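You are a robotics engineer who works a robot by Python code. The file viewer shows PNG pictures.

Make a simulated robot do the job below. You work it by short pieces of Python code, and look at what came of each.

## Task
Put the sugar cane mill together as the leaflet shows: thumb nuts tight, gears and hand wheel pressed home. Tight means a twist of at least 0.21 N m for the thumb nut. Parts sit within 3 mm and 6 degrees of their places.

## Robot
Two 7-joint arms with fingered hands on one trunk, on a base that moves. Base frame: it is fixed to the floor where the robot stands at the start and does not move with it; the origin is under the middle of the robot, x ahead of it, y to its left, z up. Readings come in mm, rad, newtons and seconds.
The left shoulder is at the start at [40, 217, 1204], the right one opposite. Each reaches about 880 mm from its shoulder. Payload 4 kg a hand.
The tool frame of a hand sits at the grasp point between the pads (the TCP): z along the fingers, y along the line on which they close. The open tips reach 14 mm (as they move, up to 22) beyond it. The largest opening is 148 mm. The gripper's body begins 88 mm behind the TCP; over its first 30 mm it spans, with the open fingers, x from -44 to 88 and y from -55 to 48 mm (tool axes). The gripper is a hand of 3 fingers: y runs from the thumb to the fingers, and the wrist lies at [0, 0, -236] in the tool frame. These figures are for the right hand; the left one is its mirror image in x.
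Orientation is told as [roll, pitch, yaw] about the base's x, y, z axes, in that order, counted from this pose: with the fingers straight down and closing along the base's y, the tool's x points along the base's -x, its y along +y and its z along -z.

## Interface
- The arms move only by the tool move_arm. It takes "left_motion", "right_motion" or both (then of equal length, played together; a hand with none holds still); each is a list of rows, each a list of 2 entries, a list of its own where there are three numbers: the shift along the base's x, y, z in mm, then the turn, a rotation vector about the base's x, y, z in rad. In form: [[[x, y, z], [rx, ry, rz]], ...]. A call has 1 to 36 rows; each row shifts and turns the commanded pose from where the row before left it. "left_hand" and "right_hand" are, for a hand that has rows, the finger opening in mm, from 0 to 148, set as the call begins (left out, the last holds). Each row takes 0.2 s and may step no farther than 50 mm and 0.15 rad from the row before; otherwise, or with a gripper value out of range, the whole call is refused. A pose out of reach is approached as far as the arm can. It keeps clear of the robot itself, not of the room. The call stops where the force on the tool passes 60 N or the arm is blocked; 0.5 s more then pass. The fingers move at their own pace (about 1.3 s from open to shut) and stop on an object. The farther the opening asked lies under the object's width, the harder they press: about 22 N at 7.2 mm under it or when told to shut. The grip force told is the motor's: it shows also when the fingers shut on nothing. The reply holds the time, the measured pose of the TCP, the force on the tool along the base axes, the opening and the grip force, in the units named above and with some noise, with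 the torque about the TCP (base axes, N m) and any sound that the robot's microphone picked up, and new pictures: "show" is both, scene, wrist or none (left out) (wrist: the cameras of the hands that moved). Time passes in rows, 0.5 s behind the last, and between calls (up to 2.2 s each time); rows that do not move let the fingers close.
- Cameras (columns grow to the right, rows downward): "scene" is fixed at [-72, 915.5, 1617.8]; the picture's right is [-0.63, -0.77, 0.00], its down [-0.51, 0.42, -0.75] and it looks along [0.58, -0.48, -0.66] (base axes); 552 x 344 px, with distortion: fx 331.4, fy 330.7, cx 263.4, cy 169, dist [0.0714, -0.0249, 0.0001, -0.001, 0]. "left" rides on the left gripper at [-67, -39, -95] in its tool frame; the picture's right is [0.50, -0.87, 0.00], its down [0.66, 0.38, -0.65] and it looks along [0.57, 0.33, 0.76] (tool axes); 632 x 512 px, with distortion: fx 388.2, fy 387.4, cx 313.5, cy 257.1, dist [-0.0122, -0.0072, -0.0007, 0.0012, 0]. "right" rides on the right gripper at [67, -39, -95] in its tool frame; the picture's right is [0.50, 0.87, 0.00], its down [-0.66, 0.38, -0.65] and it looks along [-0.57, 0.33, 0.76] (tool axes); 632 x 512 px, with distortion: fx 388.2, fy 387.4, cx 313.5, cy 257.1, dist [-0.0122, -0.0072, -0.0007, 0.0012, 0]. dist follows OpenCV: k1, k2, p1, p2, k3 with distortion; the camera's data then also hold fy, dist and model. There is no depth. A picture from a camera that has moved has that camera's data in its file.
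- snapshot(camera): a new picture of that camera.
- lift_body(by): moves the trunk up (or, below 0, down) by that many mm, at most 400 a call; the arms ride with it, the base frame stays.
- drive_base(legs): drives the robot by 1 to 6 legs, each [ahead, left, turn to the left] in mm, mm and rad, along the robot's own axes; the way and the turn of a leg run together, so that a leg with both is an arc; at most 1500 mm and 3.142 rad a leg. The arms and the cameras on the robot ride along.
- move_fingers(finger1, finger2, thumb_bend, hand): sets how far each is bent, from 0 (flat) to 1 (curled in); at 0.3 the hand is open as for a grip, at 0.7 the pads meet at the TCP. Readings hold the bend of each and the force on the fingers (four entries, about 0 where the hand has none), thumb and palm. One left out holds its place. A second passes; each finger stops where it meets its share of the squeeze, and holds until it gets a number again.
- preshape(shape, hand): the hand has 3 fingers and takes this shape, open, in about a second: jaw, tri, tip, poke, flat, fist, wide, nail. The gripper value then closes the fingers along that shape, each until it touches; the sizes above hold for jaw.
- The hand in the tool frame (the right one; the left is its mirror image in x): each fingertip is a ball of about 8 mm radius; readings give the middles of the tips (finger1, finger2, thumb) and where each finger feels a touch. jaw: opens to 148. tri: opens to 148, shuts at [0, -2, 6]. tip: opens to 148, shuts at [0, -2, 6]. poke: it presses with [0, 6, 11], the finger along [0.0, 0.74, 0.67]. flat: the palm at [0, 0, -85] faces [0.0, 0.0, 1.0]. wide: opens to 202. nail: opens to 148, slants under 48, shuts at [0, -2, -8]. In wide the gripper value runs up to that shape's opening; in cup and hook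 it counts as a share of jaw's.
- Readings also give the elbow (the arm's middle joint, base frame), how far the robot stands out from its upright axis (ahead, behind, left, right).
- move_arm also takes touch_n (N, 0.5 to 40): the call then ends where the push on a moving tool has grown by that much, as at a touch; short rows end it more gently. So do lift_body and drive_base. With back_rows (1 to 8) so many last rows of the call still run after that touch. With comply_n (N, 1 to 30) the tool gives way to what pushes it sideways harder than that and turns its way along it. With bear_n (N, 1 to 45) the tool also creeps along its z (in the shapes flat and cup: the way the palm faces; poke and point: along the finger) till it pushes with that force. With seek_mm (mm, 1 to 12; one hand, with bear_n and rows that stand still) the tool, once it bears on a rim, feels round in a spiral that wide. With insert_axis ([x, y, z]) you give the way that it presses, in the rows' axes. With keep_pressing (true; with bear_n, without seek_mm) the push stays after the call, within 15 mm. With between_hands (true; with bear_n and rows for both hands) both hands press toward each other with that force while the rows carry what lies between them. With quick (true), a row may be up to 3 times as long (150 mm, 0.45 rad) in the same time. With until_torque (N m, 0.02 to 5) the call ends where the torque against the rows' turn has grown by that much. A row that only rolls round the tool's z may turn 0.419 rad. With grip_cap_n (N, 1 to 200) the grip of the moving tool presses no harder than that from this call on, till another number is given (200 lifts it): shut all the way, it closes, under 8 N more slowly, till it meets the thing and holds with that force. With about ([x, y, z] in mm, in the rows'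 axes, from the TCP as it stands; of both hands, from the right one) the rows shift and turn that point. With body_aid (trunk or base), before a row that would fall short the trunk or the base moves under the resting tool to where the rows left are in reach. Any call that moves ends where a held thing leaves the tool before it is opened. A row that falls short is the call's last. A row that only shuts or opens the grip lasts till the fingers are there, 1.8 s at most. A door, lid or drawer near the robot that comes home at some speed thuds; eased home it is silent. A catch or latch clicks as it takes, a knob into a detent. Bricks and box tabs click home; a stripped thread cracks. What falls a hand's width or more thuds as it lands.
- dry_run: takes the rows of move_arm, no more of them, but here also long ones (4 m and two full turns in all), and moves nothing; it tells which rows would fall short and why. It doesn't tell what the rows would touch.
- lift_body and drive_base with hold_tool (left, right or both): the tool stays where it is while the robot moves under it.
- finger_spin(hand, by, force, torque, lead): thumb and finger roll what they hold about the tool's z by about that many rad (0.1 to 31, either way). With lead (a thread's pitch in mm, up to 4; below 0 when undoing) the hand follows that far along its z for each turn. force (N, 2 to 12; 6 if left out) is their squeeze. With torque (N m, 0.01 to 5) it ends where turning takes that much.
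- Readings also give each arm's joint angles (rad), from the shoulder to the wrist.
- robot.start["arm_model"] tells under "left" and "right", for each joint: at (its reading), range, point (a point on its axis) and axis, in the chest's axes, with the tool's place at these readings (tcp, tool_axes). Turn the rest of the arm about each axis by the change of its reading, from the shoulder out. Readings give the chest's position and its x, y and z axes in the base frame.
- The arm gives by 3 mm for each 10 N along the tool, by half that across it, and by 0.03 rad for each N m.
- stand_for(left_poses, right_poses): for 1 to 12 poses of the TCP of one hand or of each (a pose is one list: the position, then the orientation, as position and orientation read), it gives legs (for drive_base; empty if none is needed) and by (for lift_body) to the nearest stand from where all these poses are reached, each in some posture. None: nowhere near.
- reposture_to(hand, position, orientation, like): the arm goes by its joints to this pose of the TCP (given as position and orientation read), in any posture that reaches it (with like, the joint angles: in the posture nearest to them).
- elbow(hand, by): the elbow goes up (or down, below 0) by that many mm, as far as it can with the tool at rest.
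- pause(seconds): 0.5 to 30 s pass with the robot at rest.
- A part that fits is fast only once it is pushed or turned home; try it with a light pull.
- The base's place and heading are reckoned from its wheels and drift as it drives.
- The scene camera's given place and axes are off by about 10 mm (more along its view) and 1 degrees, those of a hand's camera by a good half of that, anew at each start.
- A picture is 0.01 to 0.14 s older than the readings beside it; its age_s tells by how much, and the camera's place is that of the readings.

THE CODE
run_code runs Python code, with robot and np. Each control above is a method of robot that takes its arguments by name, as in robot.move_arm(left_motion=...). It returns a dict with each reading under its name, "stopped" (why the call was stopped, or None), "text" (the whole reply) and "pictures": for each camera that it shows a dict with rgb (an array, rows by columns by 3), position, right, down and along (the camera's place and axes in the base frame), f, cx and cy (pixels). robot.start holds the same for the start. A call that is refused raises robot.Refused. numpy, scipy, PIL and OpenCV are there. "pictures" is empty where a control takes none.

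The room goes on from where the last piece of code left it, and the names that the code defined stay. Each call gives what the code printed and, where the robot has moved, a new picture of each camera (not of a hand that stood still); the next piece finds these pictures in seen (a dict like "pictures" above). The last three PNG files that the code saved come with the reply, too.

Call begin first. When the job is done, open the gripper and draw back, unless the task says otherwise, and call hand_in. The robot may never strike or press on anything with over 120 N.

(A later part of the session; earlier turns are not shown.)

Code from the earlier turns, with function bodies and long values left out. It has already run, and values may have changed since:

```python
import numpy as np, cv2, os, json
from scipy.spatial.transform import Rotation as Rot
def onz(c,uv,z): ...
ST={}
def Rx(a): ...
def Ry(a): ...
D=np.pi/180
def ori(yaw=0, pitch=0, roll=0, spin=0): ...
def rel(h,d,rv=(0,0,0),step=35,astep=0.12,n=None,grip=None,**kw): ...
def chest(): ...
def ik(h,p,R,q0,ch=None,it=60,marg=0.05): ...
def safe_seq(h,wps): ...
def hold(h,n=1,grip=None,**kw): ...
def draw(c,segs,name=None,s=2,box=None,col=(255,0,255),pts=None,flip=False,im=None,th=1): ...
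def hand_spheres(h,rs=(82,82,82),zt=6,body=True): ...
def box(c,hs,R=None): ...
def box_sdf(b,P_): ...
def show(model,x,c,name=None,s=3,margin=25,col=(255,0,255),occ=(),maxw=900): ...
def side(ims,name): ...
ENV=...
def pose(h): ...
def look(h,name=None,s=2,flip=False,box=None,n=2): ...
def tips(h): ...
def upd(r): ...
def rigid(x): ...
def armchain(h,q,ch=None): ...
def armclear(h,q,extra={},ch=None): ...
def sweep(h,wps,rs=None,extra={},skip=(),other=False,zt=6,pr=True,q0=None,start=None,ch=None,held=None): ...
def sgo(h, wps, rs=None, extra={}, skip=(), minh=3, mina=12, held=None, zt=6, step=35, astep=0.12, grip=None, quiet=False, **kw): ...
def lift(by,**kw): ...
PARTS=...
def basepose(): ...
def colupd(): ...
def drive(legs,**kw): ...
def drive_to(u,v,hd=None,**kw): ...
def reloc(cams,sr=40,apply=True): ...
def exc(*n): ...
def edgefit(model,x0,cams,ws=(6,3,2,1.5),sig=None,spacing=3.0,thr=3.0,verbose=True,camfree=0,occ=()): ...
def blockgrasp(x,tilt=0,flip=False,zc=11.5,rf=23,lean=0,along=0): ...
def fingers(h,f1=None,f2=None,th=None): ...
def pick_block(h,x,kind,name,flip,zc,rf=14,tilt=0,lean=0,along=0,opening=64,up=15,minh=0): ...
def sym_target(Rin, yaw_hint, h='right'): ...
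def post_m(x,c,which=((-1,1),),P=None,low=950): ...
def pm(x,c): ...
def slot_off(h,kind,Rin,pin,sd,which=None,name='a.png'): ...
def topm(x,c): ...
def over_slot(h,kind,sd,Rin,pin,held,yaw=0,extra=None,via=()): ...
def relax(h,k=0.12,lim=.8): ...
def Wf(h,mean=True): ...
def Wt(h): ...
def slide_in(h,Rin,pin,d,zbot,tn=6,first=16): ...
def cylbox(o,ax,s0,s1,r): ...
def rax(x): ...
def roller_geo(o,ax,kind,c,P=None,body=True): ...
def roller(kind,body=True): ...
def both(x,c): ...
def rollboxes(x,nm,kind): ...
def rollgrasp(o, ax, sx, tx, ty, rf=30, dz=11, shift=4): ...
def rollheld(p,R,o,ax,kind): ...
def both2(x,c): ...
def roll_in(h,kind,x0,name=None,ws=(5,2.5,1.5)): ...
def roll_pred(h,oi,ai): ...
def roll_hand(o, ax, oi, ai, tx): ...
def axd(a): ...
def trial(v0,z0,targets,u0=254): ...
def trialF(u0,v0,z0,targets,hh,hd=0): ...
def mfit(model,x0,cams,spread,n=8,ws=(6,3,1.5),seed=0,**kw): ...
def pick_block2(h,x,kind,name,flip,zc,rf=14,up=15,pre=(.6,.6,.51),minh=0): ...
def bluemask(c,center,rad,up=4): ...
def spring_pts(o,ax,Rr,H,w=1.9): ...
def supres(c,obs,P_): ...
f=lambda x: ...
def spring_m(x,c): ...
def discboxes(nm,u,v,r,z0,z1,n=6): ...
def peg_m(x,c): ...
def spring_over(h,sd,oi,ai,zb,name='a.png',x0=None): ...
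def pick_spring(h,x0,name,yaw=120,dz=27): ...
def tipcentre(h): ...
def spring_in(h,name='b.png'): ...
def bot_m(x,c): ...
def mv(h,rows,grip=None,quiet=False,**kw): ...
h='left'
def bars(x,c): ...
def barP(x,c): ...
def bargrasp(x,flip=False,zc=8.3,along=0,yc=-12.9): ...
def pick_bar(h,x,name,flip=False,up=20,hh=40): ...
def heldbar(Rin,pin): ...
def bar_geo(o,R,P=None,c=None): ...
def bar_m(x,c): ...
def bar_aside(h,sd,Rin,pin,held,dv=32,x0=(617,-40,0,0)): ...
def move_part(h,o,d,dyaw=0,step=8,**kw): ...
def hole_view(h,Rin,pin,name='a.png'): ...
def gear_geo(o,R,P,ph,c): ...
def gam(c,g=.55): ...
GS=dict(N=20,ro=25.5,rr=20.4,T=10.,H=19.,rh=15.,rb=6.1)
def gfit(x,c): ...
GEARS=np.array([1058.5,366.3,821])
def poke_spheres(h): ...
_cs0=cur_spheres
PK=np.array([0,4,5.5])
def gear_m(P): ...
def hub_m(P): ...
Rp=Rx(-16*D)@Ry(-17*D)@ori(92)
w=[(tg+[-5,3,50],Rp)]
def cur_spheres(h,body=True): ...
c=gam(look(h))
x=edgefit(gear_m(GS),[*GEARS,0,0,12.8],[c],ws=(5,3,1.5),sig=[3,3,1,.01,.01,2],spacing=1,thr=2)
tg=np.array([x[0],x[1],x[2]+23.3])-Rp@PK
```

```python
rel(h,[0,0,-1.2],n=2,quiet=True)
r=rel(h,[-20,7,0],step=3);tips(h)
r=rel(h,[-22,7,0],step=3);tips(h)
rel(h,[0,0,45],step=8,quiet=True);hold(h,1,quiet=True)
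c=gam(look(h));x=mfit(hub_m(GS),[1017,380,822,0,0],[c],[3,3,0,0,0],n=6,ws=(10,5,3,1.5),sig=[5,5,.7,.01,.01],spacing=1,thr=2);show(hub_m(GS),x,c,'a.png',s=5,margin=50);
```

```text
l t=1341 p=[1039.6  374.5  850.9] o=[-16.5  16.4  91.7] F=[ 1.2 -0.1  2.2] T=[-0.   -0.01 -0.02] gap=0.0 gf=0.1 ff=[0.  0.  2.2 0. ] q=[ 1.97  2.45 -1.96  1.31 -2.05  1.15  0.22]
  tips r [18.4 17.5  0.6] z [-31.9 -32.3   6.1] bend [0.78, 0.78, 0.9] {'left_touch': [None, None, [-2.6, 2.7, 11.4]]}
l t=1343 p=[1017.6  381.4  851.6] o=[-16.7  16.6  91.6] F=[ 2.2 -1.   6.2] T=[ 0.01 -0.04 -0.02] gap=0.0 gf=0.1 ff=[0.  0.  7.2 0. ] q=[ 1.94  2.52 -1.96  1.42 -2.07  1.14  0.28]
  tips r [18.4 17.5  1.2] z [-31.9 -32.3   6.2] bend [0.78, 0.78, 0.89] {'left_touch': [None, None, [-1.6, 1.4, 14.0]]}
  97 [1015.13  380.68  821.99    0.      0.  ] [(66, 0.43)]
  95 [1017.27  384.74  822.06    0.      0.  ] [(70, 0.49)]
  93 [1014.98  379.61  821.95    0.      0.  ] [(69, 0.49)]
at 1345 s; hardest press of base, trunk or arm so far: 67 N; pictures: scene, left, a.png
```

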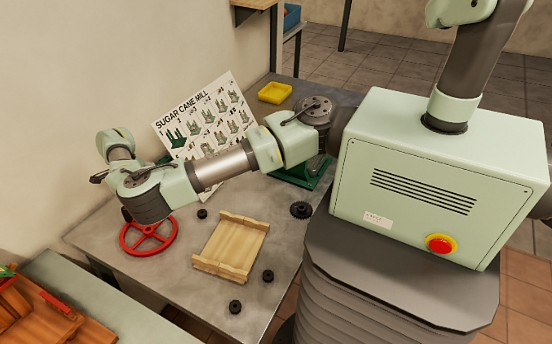

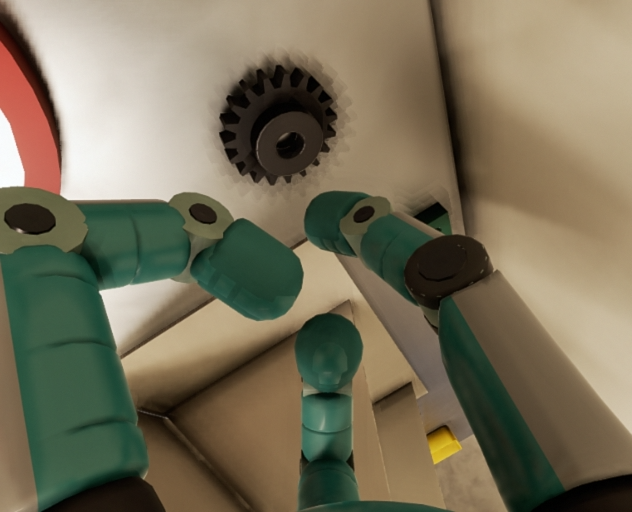

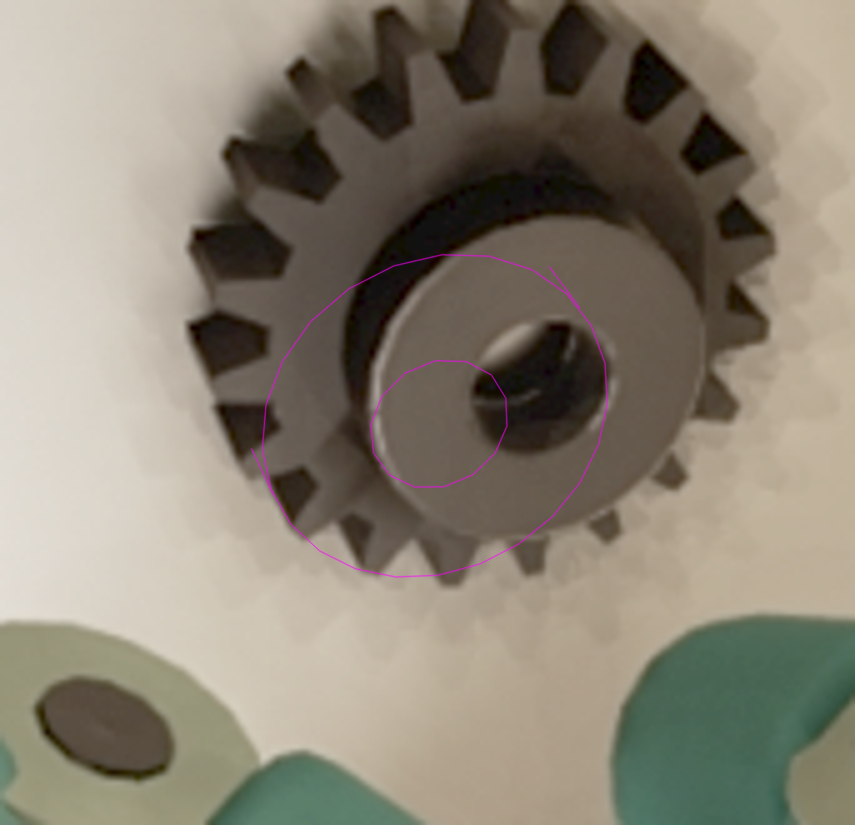

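```python
g0=onz(c,np.array([290,143.]),840);print(g0)
x=edgefit(hub_m(GS),[g0[0],g0[1],822,0,0],[c],ws=(5,3,1.5),sig=[5,5,.7,.01,.01],spacing=1,thr=2);GEARS=x[:3].copy()
for k in[k for k in PARTS if k.startswith('gearS')]: del PARTS[k]
PARTS.update(discboxes('gearS',GEARS[0],GEARS[1],26,821,840,4))
sgo(h,[([GEARS[0],GEARS[1]+3,900],ori(150))],extra=PARTS,astep=.07)
upd(robot.preshape(shape='nail',hand=h));hold(h,4,42,quiet=True);print(ST['left_fingertips'],ST['left_bend'],ST['left_finger_gap']);cn=look(h)
upd(robot.preshape(shape='jaw',hand=h));hold(h,4,42,quiet=True);print(ST['left_fingertips'],ST['left_bend'],ST['left_finger_gap']);cj=look(h)
side([draw(gam(k,.8),[],None,s=2,box=(120,60,520,400)) for k in(cn,cj)],'a.png')
```

```text
[1024.489  379.068  840.   ]
fit [1023.94  378.36  822.07    0.      0.  ] n/med px [(112, 0.24)]
l t=1349 p=[1023.9  381.2  900. ] o=[ -0.1  -0.2 150.1] F=[ 0.7 -0.2  0.6] T=[ 0.   -0.01 -0.01] gap=0.0 gf=0.1 ff=[0.  0.  0.  0.1] q=[ 1.82  2.22 -1.92  1.16 -2.15  1.66  1.09]
  arm clear (27.0, 'wall', 22)
[[-24.8, 13.9, -7.5], [25.4, 14.4, -8.0], [-0.2, -28.6, -8.2]] [0.63, 0.63, 0.52] 40.5
[[-25.0, 13.3, 7.0], [25.1, 15.5, 5.5], [-0.4, -29.0, 7.1]] [0.59, 0.59, 0.59] 41.1
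at 1356 s; hardest press of base, trunk or arm so far: 67 N; pictures: scene, left, a.png
```

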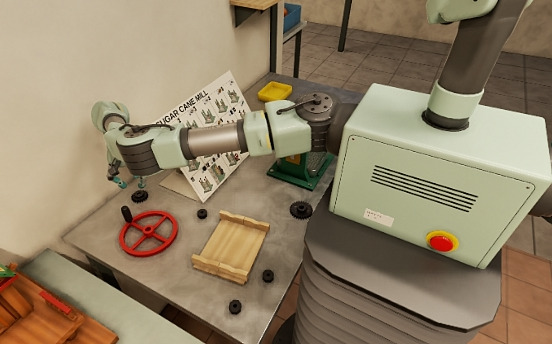

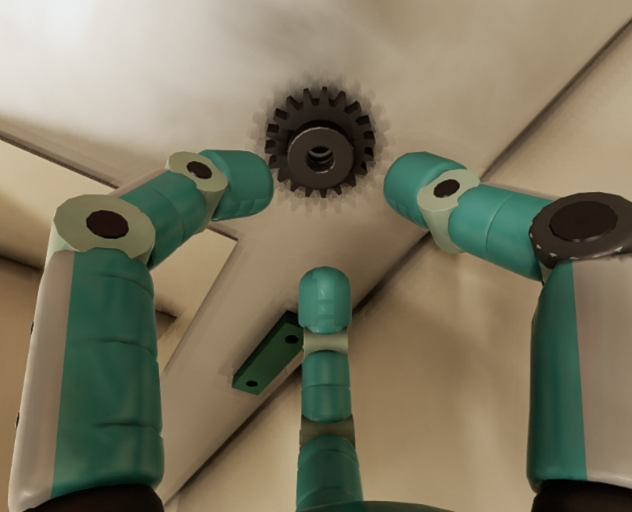

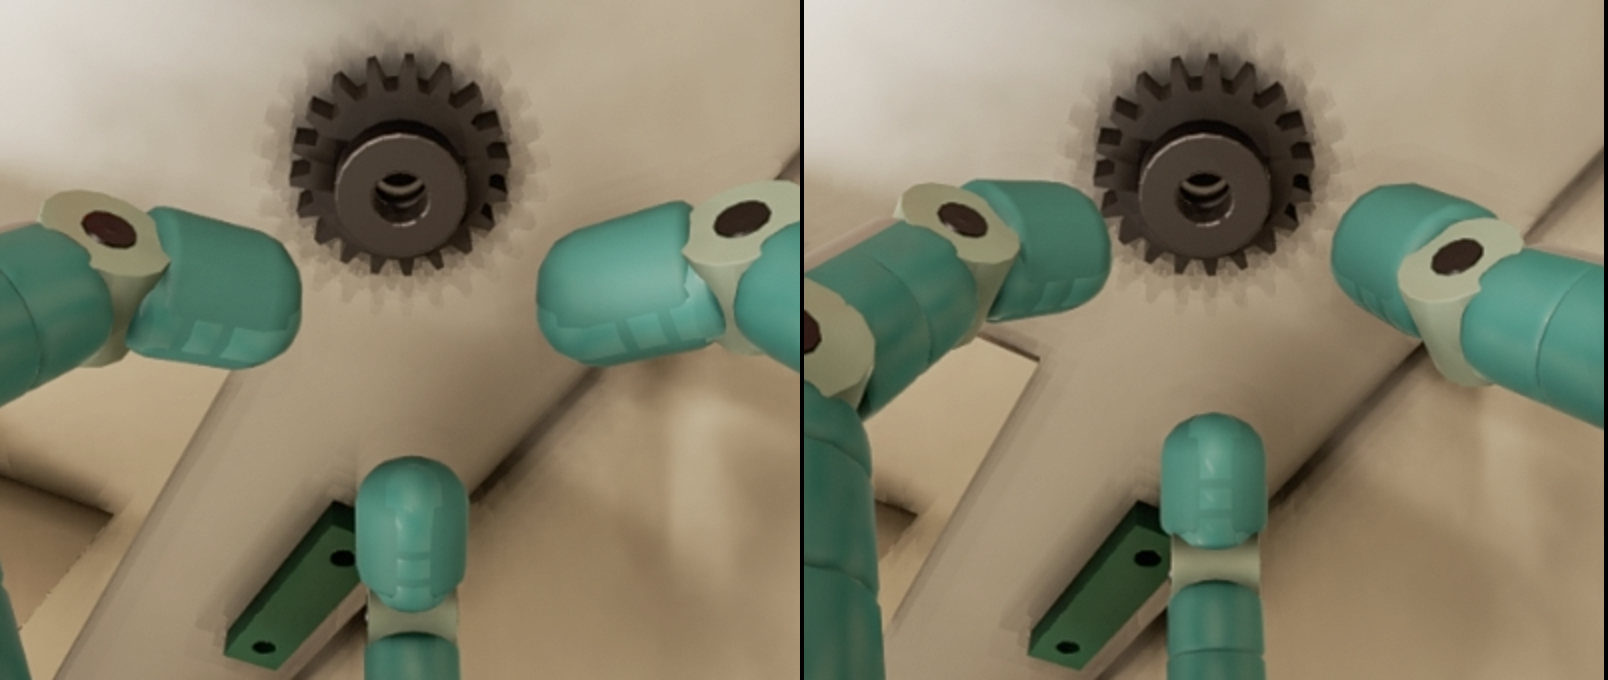

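```python
def gear_look(h,P,x0,name=None,sig=(4,4,.7,.01,.01),ws=(6,3,1.5)):
    c=gam(look(h),.7);x=edgefit(hub_m(P),x0,[c],ws=ws,sig=sig,spacing=1,thr=2);im=show(hub_m(P),x,c,name,s=4,margin=45,maxw=600);return x,c,im
def pick_gear(h,P,x0,R,name,op=36,up=15):
    sgo(h,[([x0[0],x0[1],880],R)],extra=PARTS,grip=46,quiet=True);hold(h,1,quiet=True)
    x,c,im=gear_look(h,P,[*x0[:3],0,0]);hold(h,2,op,quiet=True)
    tg=np.array([x[0],x[1],x[2]+P['T']+14])-R@[-.5*(1 if h=='left' else -1),0,0]
    sgo(h,[(tg+[0,0,20],R),(tg+[0,0,5],R)],extra=PARTS,skip=(name,),step=6,touch_n=3,quiet=True)
    r=rel(h,[0,0,-10],step=1,touch_n=5,quiet=True);print('touch',(pose(h)[0]-tg).round(1))
    hold(h,5,0,grip_cap_n=200,bear_n=5);tips(h);print((pose(h)[0]-tg).round(1))
    rel(h,[0,0,up],step=3,quiet=True);hold(h,3);tips(h);return x,im
x,im=pick_gear(h,GS,GEARS,ori(150),'gearS')
p,R=pose(h);tc=tipcentre(h);print(tc)
x2,c,im2=gear_look(h,GS,[*(p+R@[tc[0]-.5,tc[1],22.5]),0,0],sig=(2,2,2,4,4));side([im,im2],'a.png')
```

```text
fit [1024.71  378.06  821.83    0.      0.  ] n/med px [(113, 0.28)]
l t=1364 p=[1025.2  377.9  845.1] o=[  0.   -0.2 150.1] F=[ 0.8 -0.8  2.2] T=[-0.05  0.07  0.02] gap=36.2 gf=0.0 ff=[3.4 0.  0.1 0.1] q=[ 1.95  2.2  -2.06  1.07 -2.14  1.56  1.09]
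  STOPPED: stopped in row 10 (left hand): the force on the tool changed by as much as was asked; the commanded pose now l
touch [ 0.   0.1 -0.3]
l t=1365 p=[1024.4  378.9  844.7] o=[  0.1  -0.1 150.3] F=[-0.7 -0.4  4.1] T=[0.02 0.01 0.03] gap=25.7 gf=21.5 ff=[20.2 18.6 22.8  0. ] q=[ 1.95  2.21 -2.06  1.07 -2.14  1.56  1.1 ]
  tips r [20.2 18.  19.4] z [4.8 4.5 4.4] bend [0.64, 0.65, 0.63] {'left_touch': [[-14.1, 7.1, 5.3], [12.1, 7.2, 4.8], [0.8, -14.5, 5.9]]}
[-0.7  1.1 -0.7]
l t=1368 p=[1025.4  377.8  856.5] o=[  0.1  -0.  150.2] F=[ 0.8  0.2 -1.4] T=[ 0.    0.   -0.01] gap=23.1 gf=21.5 ff=[15.  15.7 18.   0. ] q=[ 1.9   2.21 -2.02  1.1  -2.13  1.58  1.1 ]
  tips r [15.  13.  15.3] z [4.  3.2 4.2] bend [0.67, 0.69, 0.64] {'left_touch': [[-11.4, 4.7, 11.9], [9.9, 3.4, 11.2], [1.4, -18.1, 13.2]]}
[-1.236 -0.858]
fit [1023.4   379.95  833.01   -0.12   -0.33] n/med px [(16, 0.29)]
at 1368 s; hardest press of base, trunk or arm so far: 67 N; pictures: scene, left, a.png
```

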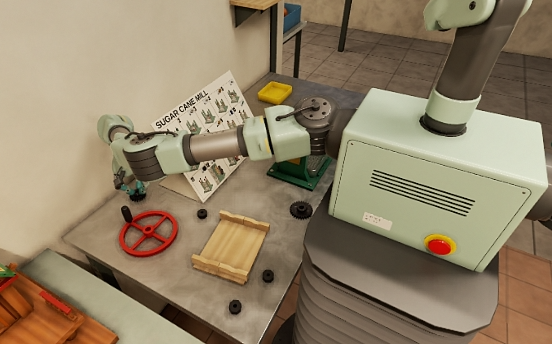

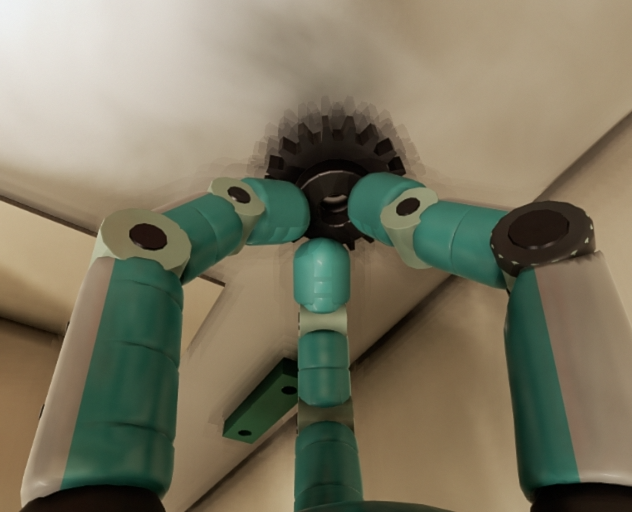

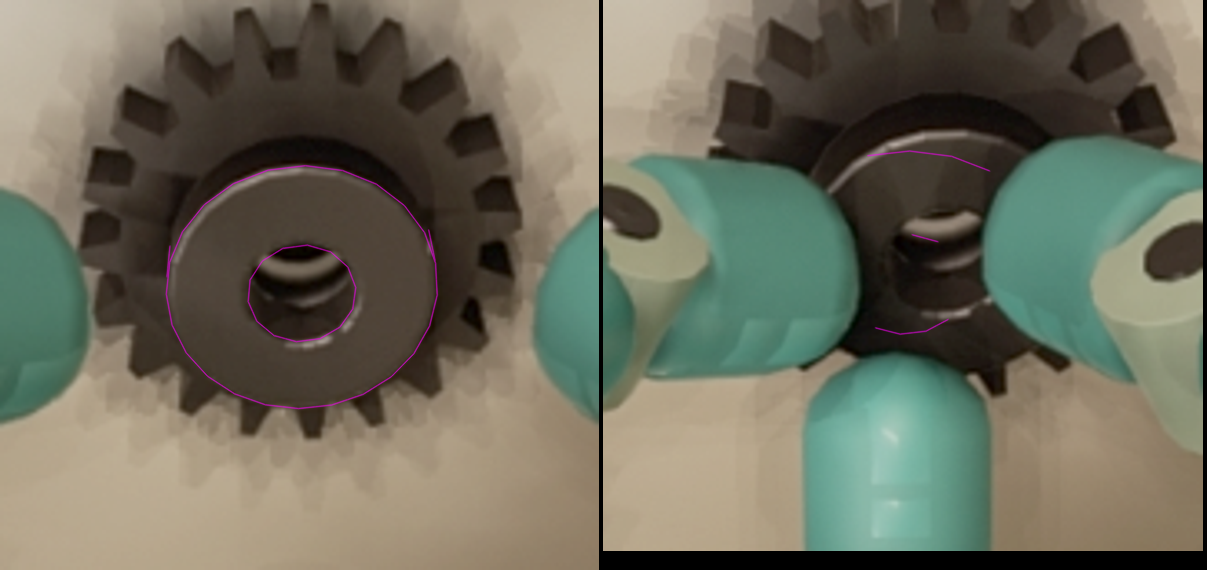

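```python
r=rel(h,[0,0,-10],step=1.2,touch_n=2.5);hold(h,2,46,quiet=True);rel(h,[0,0,30],step=8,quiet=True);hold(h,1,quiet=True)
c=gam(look(h),.7);x=mfit(hub_m(GS),[1025,379,822,0,0],[c],[3,3,0,0,0],n=8,ws=(8,4,2,1.5),sig=[5,5,.7,.01,.01],spacing=1,thr=2);show(hub_m(GS),x,c,'a.png',s=4,margin=50);GEARS=x[:3].copy()
```

```text
l t=1370 p=[1025.8  377.9  850.8] o=[  0.   -0.1 150.2] F=[ 0.4 -0.6 -1.2] T=[0.02 0.   0.  ] gap=23.1 gf=22.0 ff=[14.9 14.9 18.7  0. ] q=[ 1.92  2.21 -2.05  1.09 -2.13  1.56  1.1 ]
  STOPPED: stopped in row 9 (left hand): the force on the tool changed by as much as was asked; the commanded pose now li
  215 [1026.99  382.83  822.2     0.      0.  ] [(114, 0.28)]
  215 [1026.98  382.83  822.21    0.      0.  ] [(114, 0.28)]
  97 [1019.81  377.06  821.89    0.      0.  ] [(75, 0.52)]
at 1373 s; hardest press of base, trunk or arm so far: 67 N; pictures: scene, left, a.png
```

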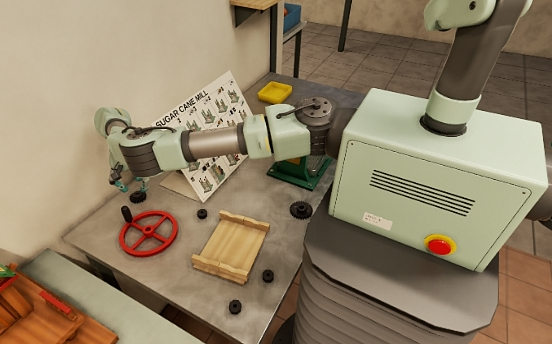

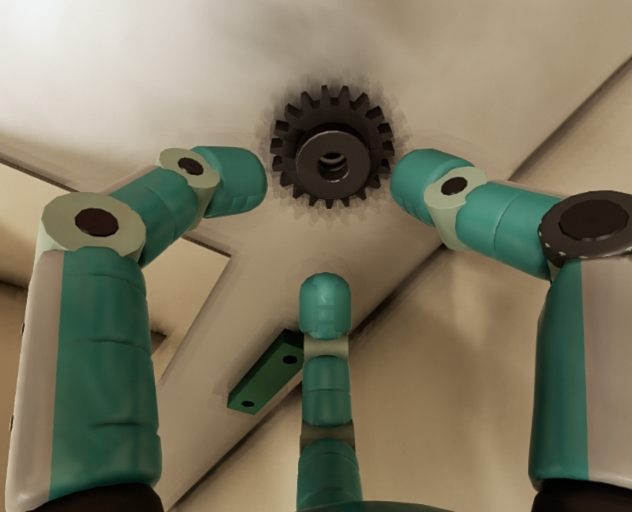

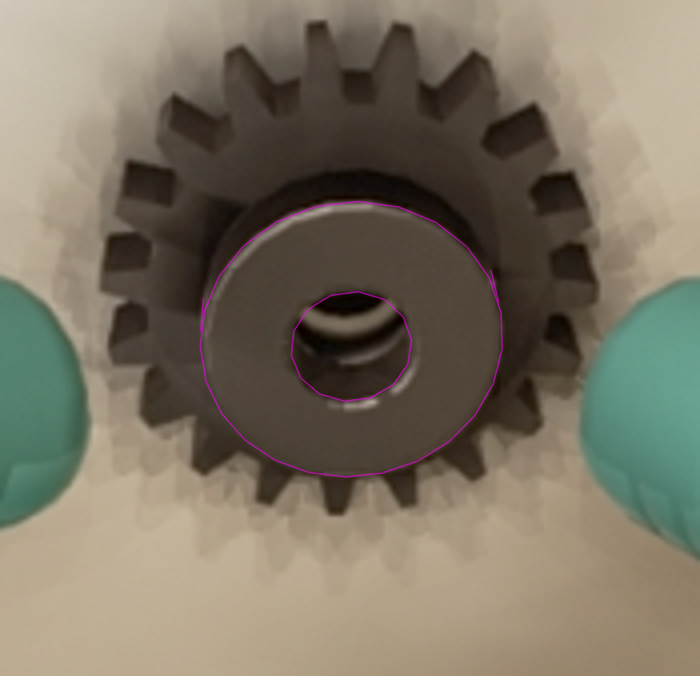

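```python
upd(robot.preshape(shape='nail',hand=h));hold(h,3,38,quiet=True);tips(h)
R=ori(150);tg=np.array([GEARS[0],GEARS[1],GEARS[2]+GS['T']])-R@[-.5,0,0]
sgo(h,[(tg+[0,0,22],R),(tg+[0,0,9],R)],extra=PARTS,skip=('gearS',),step=6,touch_n=3,quiet=True)
r=rel(h,[0,0,-14],step=1,touch_n=4,quiet=True);print('touch',(pose(h)[0]-tg).round(1));tips(h)
hold(h,6,0,grip_cap_n=10,bear_n=4);tips(h);print((pose(h)[0]-tg).round(1))
rel(h,[0,0,10],step=2.5,quiet=True);hold(h,3);tips(h)
upd(robot.pause(seconds=3));hold(h,2);tips(h)
```

```text
tips r [27.4 26.2 27. ] z [-8.5 -7.4 -7.3] bend [0.64, 0.64, 0.53] {}
l t=1383 p=[1027.4  382.8  828.5] o=[ -0.1   0.  150. ] F=[1.2 0.4 2.6] T=[-0.07 -0.04 -0.01] gap=38.3 gf=0.1 ff=[0.8 1.6 0.  0.1] q=[ 1.97  2.2  -2.12  1.03 -2.1   1.5   1.09]
  STOPPED: stopped in row 14 (left hand): the force on the tool changed by as much as was asked; the commanded pose now l
touch [-0.1  0.2 -3.3]
  tips r [27.4 26.2 27. ] z [-8.5 -7.4 -7.3] bend [0.64, 0.64, 0.53] {'left_touch': [[-18.8, 10.0, 0.6], [18.1, 12.7, 0.5], None]}
l t=1386 p=[1027.7  384.2  830.4] o=[ -0.1   0.  150. ] F=[-0.4  0.7  3.8] T=[0.05 0.01 0.01] gap=26.0 gf=10.2 ff=[9.4 8.4 8.6 0.1] q=[ 1.97  2.2  -2.12  1.03 -2.09  1.5   1.09]
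  tips r [19.8 19.5 20.3] z [-9.3 -8.7 -9.2] bend [0.7, 0.7, 0.56] {'left_touch': [[-14.0, 5.4, -6.1], [13.8, 5.6, -5.6], [0.0, -15.8, -7.1]]}
[ 0.2  1.6 -1.4]
l t=1388 p=[1027.4  383.9  836.1] o=[ -0.1   0.  150. ] F=[ 0.3  0.2 -1.8] T=[-0.01  0.04  0.02] gap=25.6 gf=10.6 ff=[6.8 6.7 7.6 0.1] q=[ 1.94  2.2  -2.1   1.05 -2.09  1.51  1.1 ]
  tips r [19.8 19.5 20.3] z [-9.3 -8.7 -9.2] bend [0.7, 0.7, 0.56] {'left_touch': [[-14.4, 6.5, -6.7], [13.1, 5.9, -8.1], [0.5, -14.5, -8.9]]}
l t=1391 p=[1027.4  383.9  836.1] o=[ -0.1   0.  150. ] F=[-0.3  0.  -1.5] T=[-0.    0.02  0.03] gap=25.6 gf=9.7 ff=[6.6 6.8 8.2 0. ] q=[ 1.94  2.2  -2.1   1.05 -2.09  1.51  1.1 ]
  tips r [19.8 18.6 21. ] z [-9.3 -8.9 -8.8] bend [0.7, 0.7, 0.56] {'left_touch': [[-12.7, 5.9, -8.4], [12.3, 5.0, -7.8], [0.3, -15.4, -8.0]]}
at 1391 s; hardest press of base, trunk or arm so far: 67 N; pictures: scene, left
```

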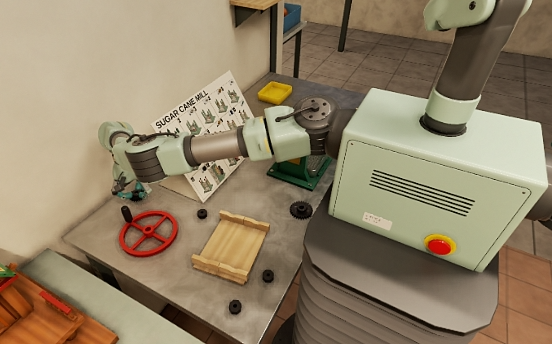

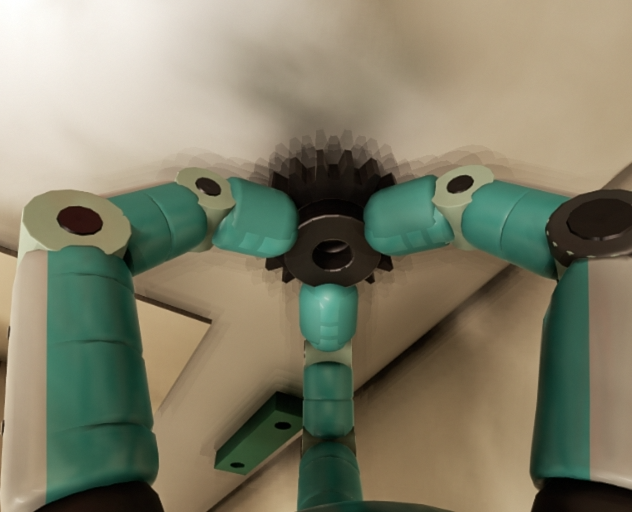

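```python
def gear_in(h,P,zg,name=None,n=6):
    c=gam(look(h),.7);p,R=c['tcp'];tc=tipcentre(h)
    def m(x,c):
        Rg=R@Rx(np.pi)@Rot.from_euler('xy',x[3:5]*D).as_matrix();sg,oc=gear_geo(p+R@x[:3],Rg,P,0,c);return sg[:38]+sg[62:64],oc
    x=mfit(m,[tc[0]-.5,tc[1],zg,0,0],[c],[1,1,1,0,0],n=n,ws=(5,3,1.5),sig=[2,2,2,2,2],spacing=1,thr=2)
    im=show(m,x,c,name,s=4,margin=45,maxw=600);return x,c,im
xa,ca,ia=gear_in(h,GS,9)
mv(h,[[[0,0,10],[0,0,0]],[[0,0,-10],[0,0,0]],[[0,0,10],[0,0,0]],[[0,0,-8],[0,0,0]],[[0,0,0],[0,0,0]]],quiet=True);hold(h,2);tips(h)
xb_,cb,ib=gear_in(h,GS,9);side([ia,ib],'a.png')
```

```text
116 [ 0.08 -1.08  7.85 -0.11  0.59] [(73, 0.38)]
  115 [ 0.03 -1.32  7.64  0.29  0.37] [(75, 0.4)]
  112 [-0.52 -1.53  7.13  0.39  0.95] [(76, 0.43)]
l t=1393 p=[1027.5  383.7  838.3] o=[ -0.1   0.  150. ] F=[-0.1  0.3 -1.9] T=[-0.01  0.   -0.01] gap=25.6 gf=10.0 ff=[6.5 6.7 8.2 0.1] q=[ 1.92  2.2  -2.09  1.05 -2.08  1.5   1.1 ]
  tips r [19.8 18.6 21. ] z [-9.3 -8.9 -8.8] bend [0.7, 0.7, 0.56] {'left_touch': [[-13.2, 5.6, -7.8], [12.7, 4.7, -7.5], [0.4, -14.9, -8.3]]}
  121 [ 0.07 -1.27  7.71  0.19  0.41] [(75, 0.37)]
  118 [ 0.08 -1.1   7.85 -0.13  0.61] [(73, 0.37)]
  117 [-0.51 -1.56  7.11  0.39  0.91] [(77, 0.41)]
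at 1393 s; hardest press of base, trunk or arm so far: 67 N; pictures: scene, a.png
```

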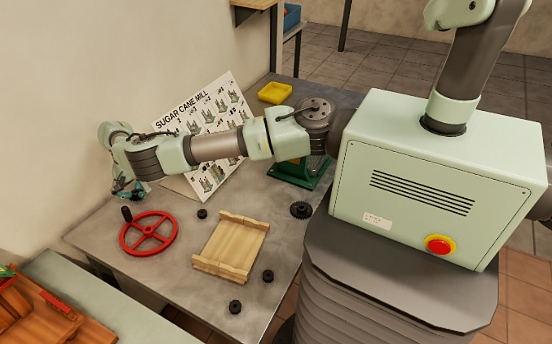

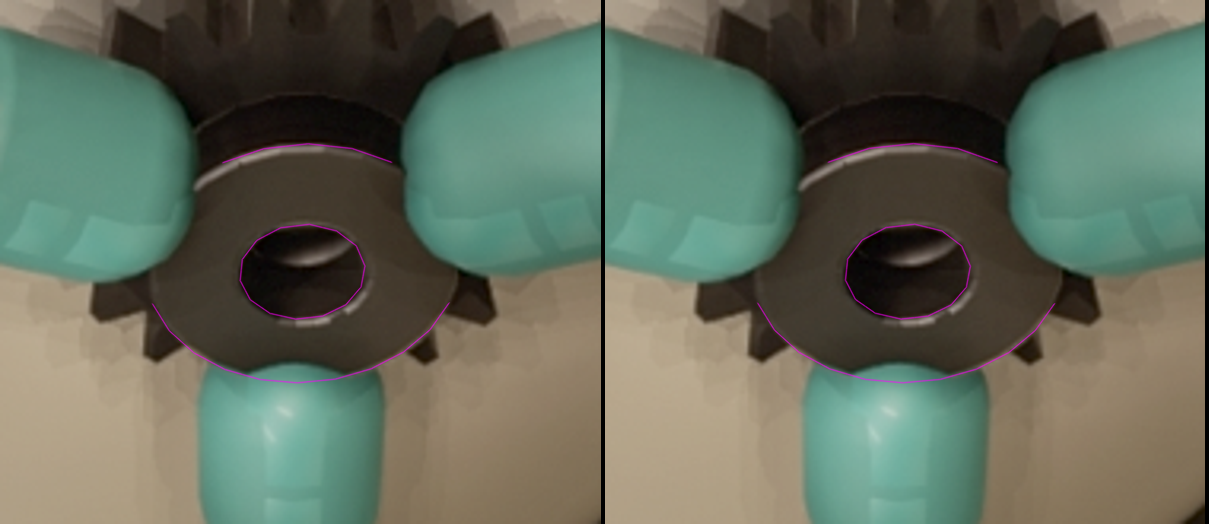

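```python
def nail_spheres(h,body=True):
    t=np.array(ST[h+'_fingertips']);S_=[s for s in hand_spheres(h) if s[4]>=3 and body];sg=1 if h=='right' else -1
    for k,d in enumerate([(0.866*sg,0.5),(-0.866*sg,0.5),(0,-1)]):
        r=np.hypot(*t[k,:2]);z=t[k,2];dj=np.array([r+19.5,z-4.5]);b=np.array([36,-88.]);L=np.linalg.norm(dj-b);a=(50**2-35**2+L*L)/(2*L);e=(dj-b)/L;mj=b+a*e+np.sqrt(max(2500-a*a,0))*np.array([e[1],-e[0]])
        ch_=np.array([b,mj,dj,[r,z]])
        for i in range(3):
            for u_ in np.linspace(0,1,6):
                q=ch_[i]+(ch_[i+1]-ch_[i])*u_;S_.append([d[0]*q[0],d[1]*q[0],q[1],8.5 if(i==2 and u_>.3) else 10,k])
    return np.array(S_)
def cur_spheres(h,body=True):
    s=ST[h+'_shape']
    if s=='poke': S_=poke_spheres(h);return S_ if body else S_[S_[:,4]<3]
    if s=='nail' and np.array(ST[h+'_fingertips'])[:,2].mean()<-2: return nail_spheres(h,body)
    return _cs0(h,body)
for k in[k for k in PARTS if k.startswith('gearS')]: del PARTS[k]
heldG=np.array([[20*np.cos(a),20*np.sin(a),2.5,5.5] for a in np.arange(0,6.28,.6)])
p,R=pose(h)
w=[(p+[-10,20,110],R),([970,410,1120],ori(120)),([890,310,1130],ori(100)),([800,150,1130],ori(80)),([770,-60,1100],ori(60)),([745,-225,1000],ori(60)),([745,-225,845],ori(60))]
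for k in range(1,len(w)+1):
    a=sweep(h,w[:k],extra=PARTS,pr=False,held=heldG);print(k,a,sweep.q.round(2))
sweep(h,w,extra=PARTS,held=heldG);print(safe_seq(h,w))
```

```text
1 (9.5, 22.7, 1000000000.0) [ 1.6   2.26 -1.77  1.23 -2.05  1.68  1.08]
2 (9.5, 22.7, 1000000000.0) [ 1.18  2.43 -1.35  1.44 -1.89  1.91  0.52]
3 (9.5, 22.7, 1000000000.0) [ 1.16  2.42 -1.19  1.85 -1.87  1.92  0.61]
4 (9.5, 22.7, 1000000000.0) [ 1.01  2.06 -0.86  2.06 -1.91  2.    0.83]
5 (9.5, 22.7, 1000000000.0) [ 1.15  1.29 -0.71  1.64 -2.86  2.76  0.13]
6 (9.5, 22.7, 1000000000.0) [ 1.27  0.82 -0.87  0.94 -2.86  2.29  0.21]
7 (9.5, -23.8, 1000000000.0) [ 1.    0.68 -0.68  0.73 -2.83  1.89  0.3 ]
  hand (9.5, 'table', 'held', 0.0) arm (22.7, 'wall', 22)  
  hand (39.6, 'wall', 'wrist', 0.0) arm (32.6, 'wall', 22)  
  hand (53.7, 'leaf', 'held', 0.58) arm (67.8, 'house', 8)  
  hand (61.3, 'leaf', 'th', 0.0) arm (77.0, 'house', 8)  
  hand (94.0, 'barR', 'f2', 1.0) arm (121.7, 'leaf', 8)  
  hand (56.4, 'barR', 'f2', 0.47) arm (61.3, 'stud11', 8)  
  hand (16.0, 'table', 'held', 1.0) arm (-23.8, 'stud11', 8)  
every row is in reach
at 1393 s; hardest press of base, trunk or arm so far: 67 N; pictures: scene
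```

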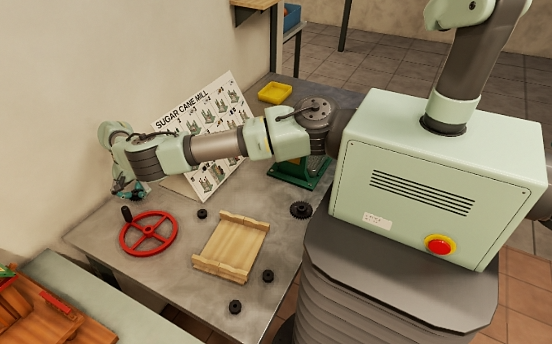

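```python
sgo(h,w[:4],extra=PARTS,held=heldG,step=20,quiet=True)
lift(70,hold_tool='left');colupd();tips(h)
p,R=pose(h);print(p,armchain(h,ST['left_joint angles'],None)[0][3])
u_,v_,hd_=basepose();drive([[330,0,0]],touch_n=15);tips(h)
w=[([770,-270,1050],ori(60)),([745,-290,900],ori(60)),([745,-290,850],ori(60))];sweep(h,w,extra=PARTS,held=heldG);print(sweep.q,safe_seq(h,w))
```

```text
chest [ 251.  343. 1312.] [-482.0, 24.0] None
  tips r [18.7 18.6 21. ] z [-8.7 -8.9 -8.8] bend [0.7, 0.7, 0.56] {'left_touch': [[-12.7, 5.3, -8.1], [12.4, 5.1, -7.8], [0.8, -16.0, -8.0]]}
[ 799.426  151.049 1128.7  ] [ 801.981  433.426 1385.667]
base [248.1  18.7 -89.8] None []
  tips r [18.7 19.  22. ] z [-8.7 -9.1 -8.2] bend [0.7, 0.7, 0.56] {'left_touch': [[-13.3, 5.1, -8.4], [13.2, 3.8, -8.0], [1.4, -15.9, -8.3]]}
  hand (125.1, 'barR', 'f1', 0.58) arm (132.0, 'shelf', 22)  
  hand (71.0, 'table', 'held', 1.0) arm (132.0, 'shelf', 22)  
  hand (21.0, 'table', 'held', 1.0) arm (115.1, 'barR', 22)  
[ 0.821  1.421 -1.52   1.814 -2.184  1.097  1.243] every row is in reach
at 1414 s; hardest press of base, trunk or arm so far: 67 N; pictures: scene, right, left
```

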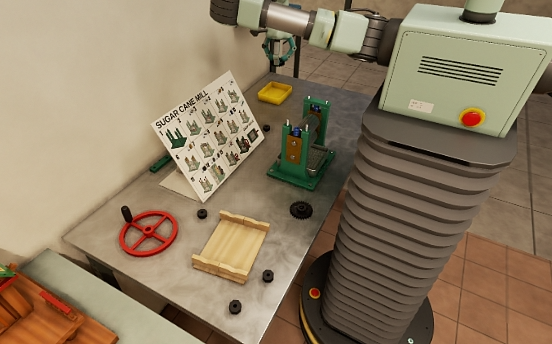

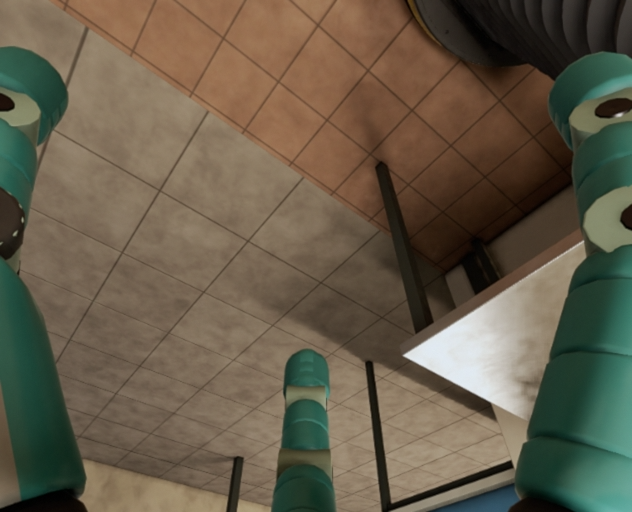

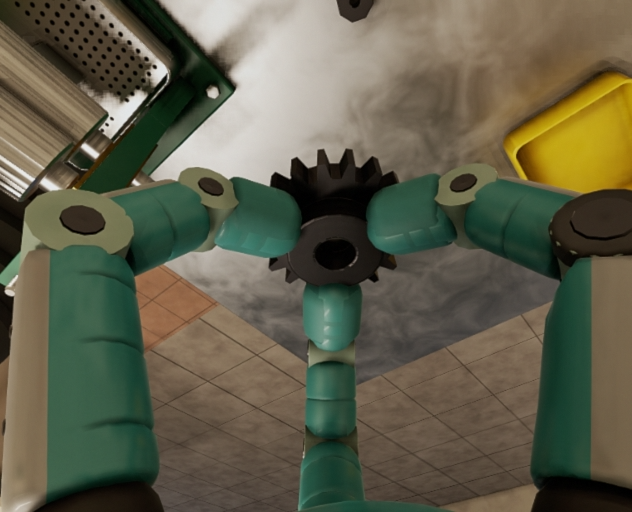

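```python
sgo(h,w,extra=PARTS,held=heldG,step=20,quiet=True);rel(h,[0,0,-12],step=4,quiet=True,touch_n=3)
r=rel(h,[0,0,-14],step=1.2,touch_n=3);p,R=pose(h)
hold(h,3,40,quiet=True);rel(h,[0,0,50],step=10,quiet=True)
upd(robot.preshape(shape='jaw',hand=h));hold(h,2,60,quiet=True)
c=gam(look(h),.7);x=mfit(hub_m(GS),[p[0]+1,p[1],821.5,0,0],[c],[2,2,0,0,0],n=6,ws=(8,4,2,1.5),sig=[5,5,.7,.01,.01],spacing=1,thr=2);show(hub_m(GS),x,c,'a.png',s=4,margin=50);GEARS=x[:3].copy()
PARTS.update(discboxes('gearS',GEARS[0],GEARS[1],26,821,840,4))
sgo(h,[([770,-270,1050],ori(60)),([800,-180,1150],ori(80))],extra=PARTS,quiet=True)
drive_to(251,345,touch_n=15)
sgo(h,[([740,150,1180],ori(130)),([720,130,1180],ori(170))],extra=PARTS,quiet=True);c1=look(h);sgo(h,[([690,60,1180],ori(185))],extra=PARTS);c2=look(h)
z=reloc([c1,c2],sr=30);print(basepose());colupd()
```

```text
l t=1423 p=[ 745.4 -288.9  828.7] o=[-0.1  0.1 60. ] F=[-0.   0.1 -0.8] T=[-0.01 -0.02  0.04] gap=26.4 gf=9.7 ff=[6.5 6.4 9.1 0. ] q=[ 0.79  1.4  -1.54  1.79 -2.2   1.04  1.28]
  STOPPED: stopped in row 11 (left hand): the force on the tool changed by as much as was asked; the commanded pose now l
  204 [ 746.59 -289.76  821.7     0.      0.  ] [(112, 0.3)]
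  204 [ 746.58 -289.76  821.69    0.      0.  ] [(112, 0.3)]
  200 [ 746.59 -289.76  821.71    0.      0.  ] [(112, 0.31)]
base [254.  345.6 -89.7] None []
l t=1445 p=[ 693.7   59.9 1180. ] o=[   0.    -0.3 -174.8] F=[ 0.8 -0.   0.4] T=[0.02 0.   0.03] gap=59.9 gf=0.0 ff=[0.1 0.  0.  0. ] q=[ 1.22  1.59 -0.82  2.24 -2.21  2.4   3.01]
reloc n [99, 94] shift [0.3 1.  0.1] rot deg -0.25 med 0.14 view dev 0.9
(np.float64(255.83731742840266), np.float64(348.7376874291494), np.float64(-89.90247329020336))
at 1445 s; hardest press of base, trunk or arm so far: 67 N; pictures: scene, right, left, a.png
```

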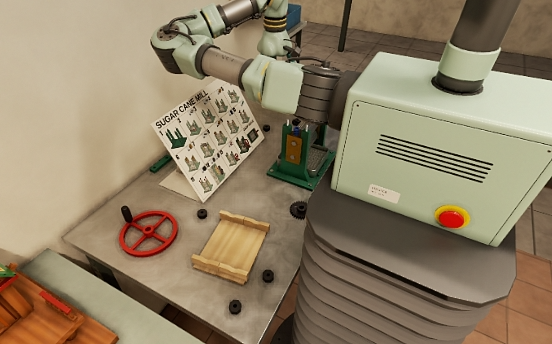

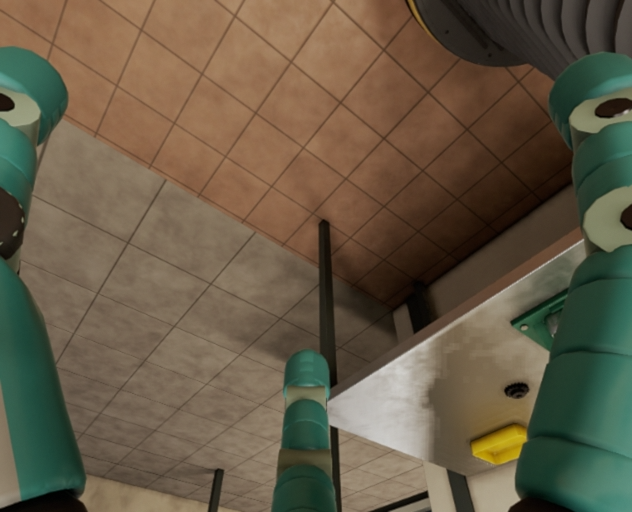

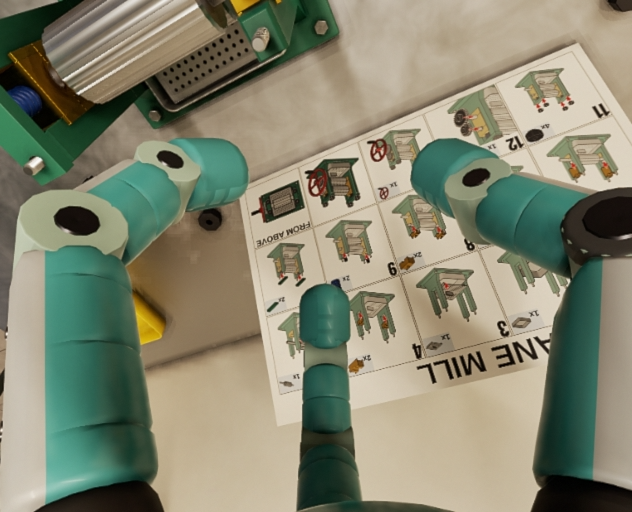

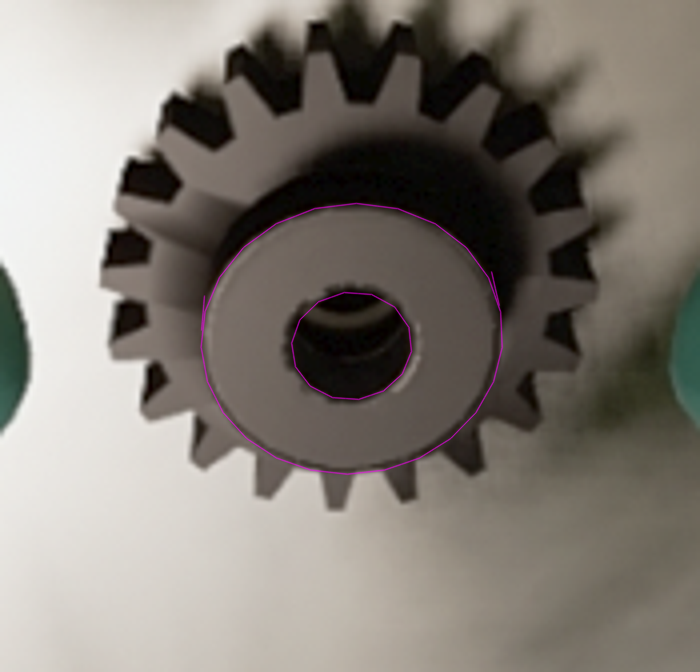

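```python
ENV['wall']=box([1209,0,1200],[100,2000,1000])
PS=poke_spheres(h);hole=np.array([1078.3,248.4,832.3+6.5]);res=[]
def poke_clear(R,tip,skip=('bar2',)):
    p=tip-R@PK;Pw=PS[:,:3]@R.T+p;best=(1e9,)
    for k,b in {**ENV,**PARTS}.items():
        if k.startswith(skip) or k.startswith(('post','stud','rlo','rup','foot','blocks','spr','brk','shelf')): continue
        d=box_sdf(b,Pw)-PS[:,3]
        if k=='table': d=d+np.where((PS[:,4]==2),10,0)
        best=min(best,(round(float(d.min()),1),k,int(PS[d.argmin(),4])))
    return best
for a in(20,30,40,50):
  for b in(15,22,29,36):
    for yaw in range(30,200,15):
        R=Rx(-a*D)@Ry(-b*D)@ori(yaw);fd=R@[0,.74,.67];res.append((poke_clear(R,hole),a,b,yaw,round(np.degrees(np.arcsin(-fd[2])))))
res.sort(key=lambda r:-r[0][0])
c0,C0=chest();q00=np.array([1.94,2.5,-1.96,1.4,-2.07,1.14,.28])
for r_ in [r for r in res if r[4]>35][:12]:
    R=Rx(-r_[1]*D)@Ry(-r_[2]*D)@ori(r_[3]);ch=(np.array([c0[0],c0[1],1220]),C0);q,e1,e2=ik(h,hole-R@PK,R,q00,ch,marg=0);print(r_,q.round(2),round(e1),armclear(h,q,PARTS,ch))
```

```text
((8.8, 'table', 0), 40, 36, 45, 81) [ 2.15  2.48 -2.12  1.45 -2.11  0.54 -0.  ] 0 (6.8, 'leaf', 22)
((8.3, 'stand', 1), 40, 36, 30, 84) [ 2.08  2.45 -2.17  1.45 -2.09  0.45 -0.15] 0 (5.8, 'leaf', 22)
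((6.6, 'table', 0), 50, 36, 30, 78) [ 2.13  2.5  -2.17  1.37 -1.55  0.34 -0.6 ] 0 (32.6, 'leaf', 22)
((2.9, 'wall', 2), 30, 22, 105, 42) [ 2.24  2.37 -1.98  1.27 -2.09  1.07  0.57] 0 (7.8, 'leaf', 22)
((2.7, 'table', 0), 40, 29, 60, 68) [ 2.22  2.47 -2.02  1.34 -1.92  0.77 -0.13] 0 (22.3, 'leaf', 22)
((1.7, 'wall', 2), 30, 22, 90, 51) [ 2.2   2.36 -2.    1.27 -2.05  1.03  0.33] 0 (7.0, 'leaf', 22)
((0.9, 'leaf', 5), 30, 29, 120, 36) [ 2.3   2.46 -1.97  1.4  -2.3   1.02  0.97] 0 (-6.0, 'leaf', 22)
((0.4, 'table', 0), 40, 36, 60, 70) [ 2.22  2.51 -2.07  1.44 -2.14  0.63  0.17] 0 (7.8, 'leaf', 22)
((0.2, 'leaf', 5), 30, 29, 105, 45) [ 2.26  2.45 -1.99  1.4  -2.27  0.98  0.75] 0 (-6.8, 'leaf', 22)
((0.0, 'wall', 2), 20, 15, 120, 40) [ 2.18  2.23 -2.03  1.16 -2.12  1.25  0.79] 0 (-3.1, 'leaf', 22)
((-0.3, 'table', 0), 40, 22, 90, 43) [ 2.29  2.42 -1.94  1.19 -1.88  1.02  0.13] 0 (40.0, 'leaf', 22)
((-0.5, 'wall', 4), 30, 22, 75, 60) [ 2.17  2.35 -2.02  1.27 -2.01  0.99  0.1 ] 0 (6.0, 'leaf', 22)
at 1445 s; hardest press of base, trunk or arm so far: 67 N; pictures: none, as the robot has not moved
```

```python
sgo(h,[([770,170,1170],ori(160)),([890,310,1150],ori(150))],extra=PARTS,quiet=True)
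lift(-80,hold_tool='left');colupd()
sgo(h,[([960,410,1120],ori(150)),([1015,410,930],ori(150))],extra=PARTS)
for b in(.3,.2,.12):
    fingers(h,.95,b,.95);print(ST['left_fingertips'])
c=look(h,'a.png')
```

```text
chest [ 257.  347. 1230.] [-400.0, 105.0] None
l t=1454 p=[1014.8  409.7  929.8] o=[ -0.1   0.  149.9] F=[ 0.3 -0.9  0.3] T=[ 0.   -0.01  0.02] gap=59.9 gf=0.1 ff=[0.1 0.  0.  0. ] q=[ 1.55  2.29 -1.82  1.28 -1.95  1.57  1.13]
  arm clear (35.7, 'wall', 22)
  tips r [11.9 61.9  3.8] z [-1.9  6.7 -4.8] bend [0.71, 0.4, 0.66] {}
[[-10.4, 5.7, -1.9], [53.4, 31.3, 6.7], [-0.2, -3.8, -4.8]]
  tips r [14.  82.1  4.4] z [-3.4  3.4 -5.6] bend [0.71, 0.3, 0.75] {}
[[-10.6, 9.2, -3.4], [71.1, 41.0, 3.4], [-0.1, 4.4, -5.6]]
  tips r [ 5.  94.7 21.8] z [ -7.9  -2.  -21.2] bend [0.75, 0.19, 0.95] {}
[[-3.8, 3.2, -7.9], [81.8, 47.8, -2.0], [-0.5, 21.8, -21.2]]
at 1458 s; hardest press of base, trunk or arm so far: 67 N; pictures: scene, right, left, a.png
```

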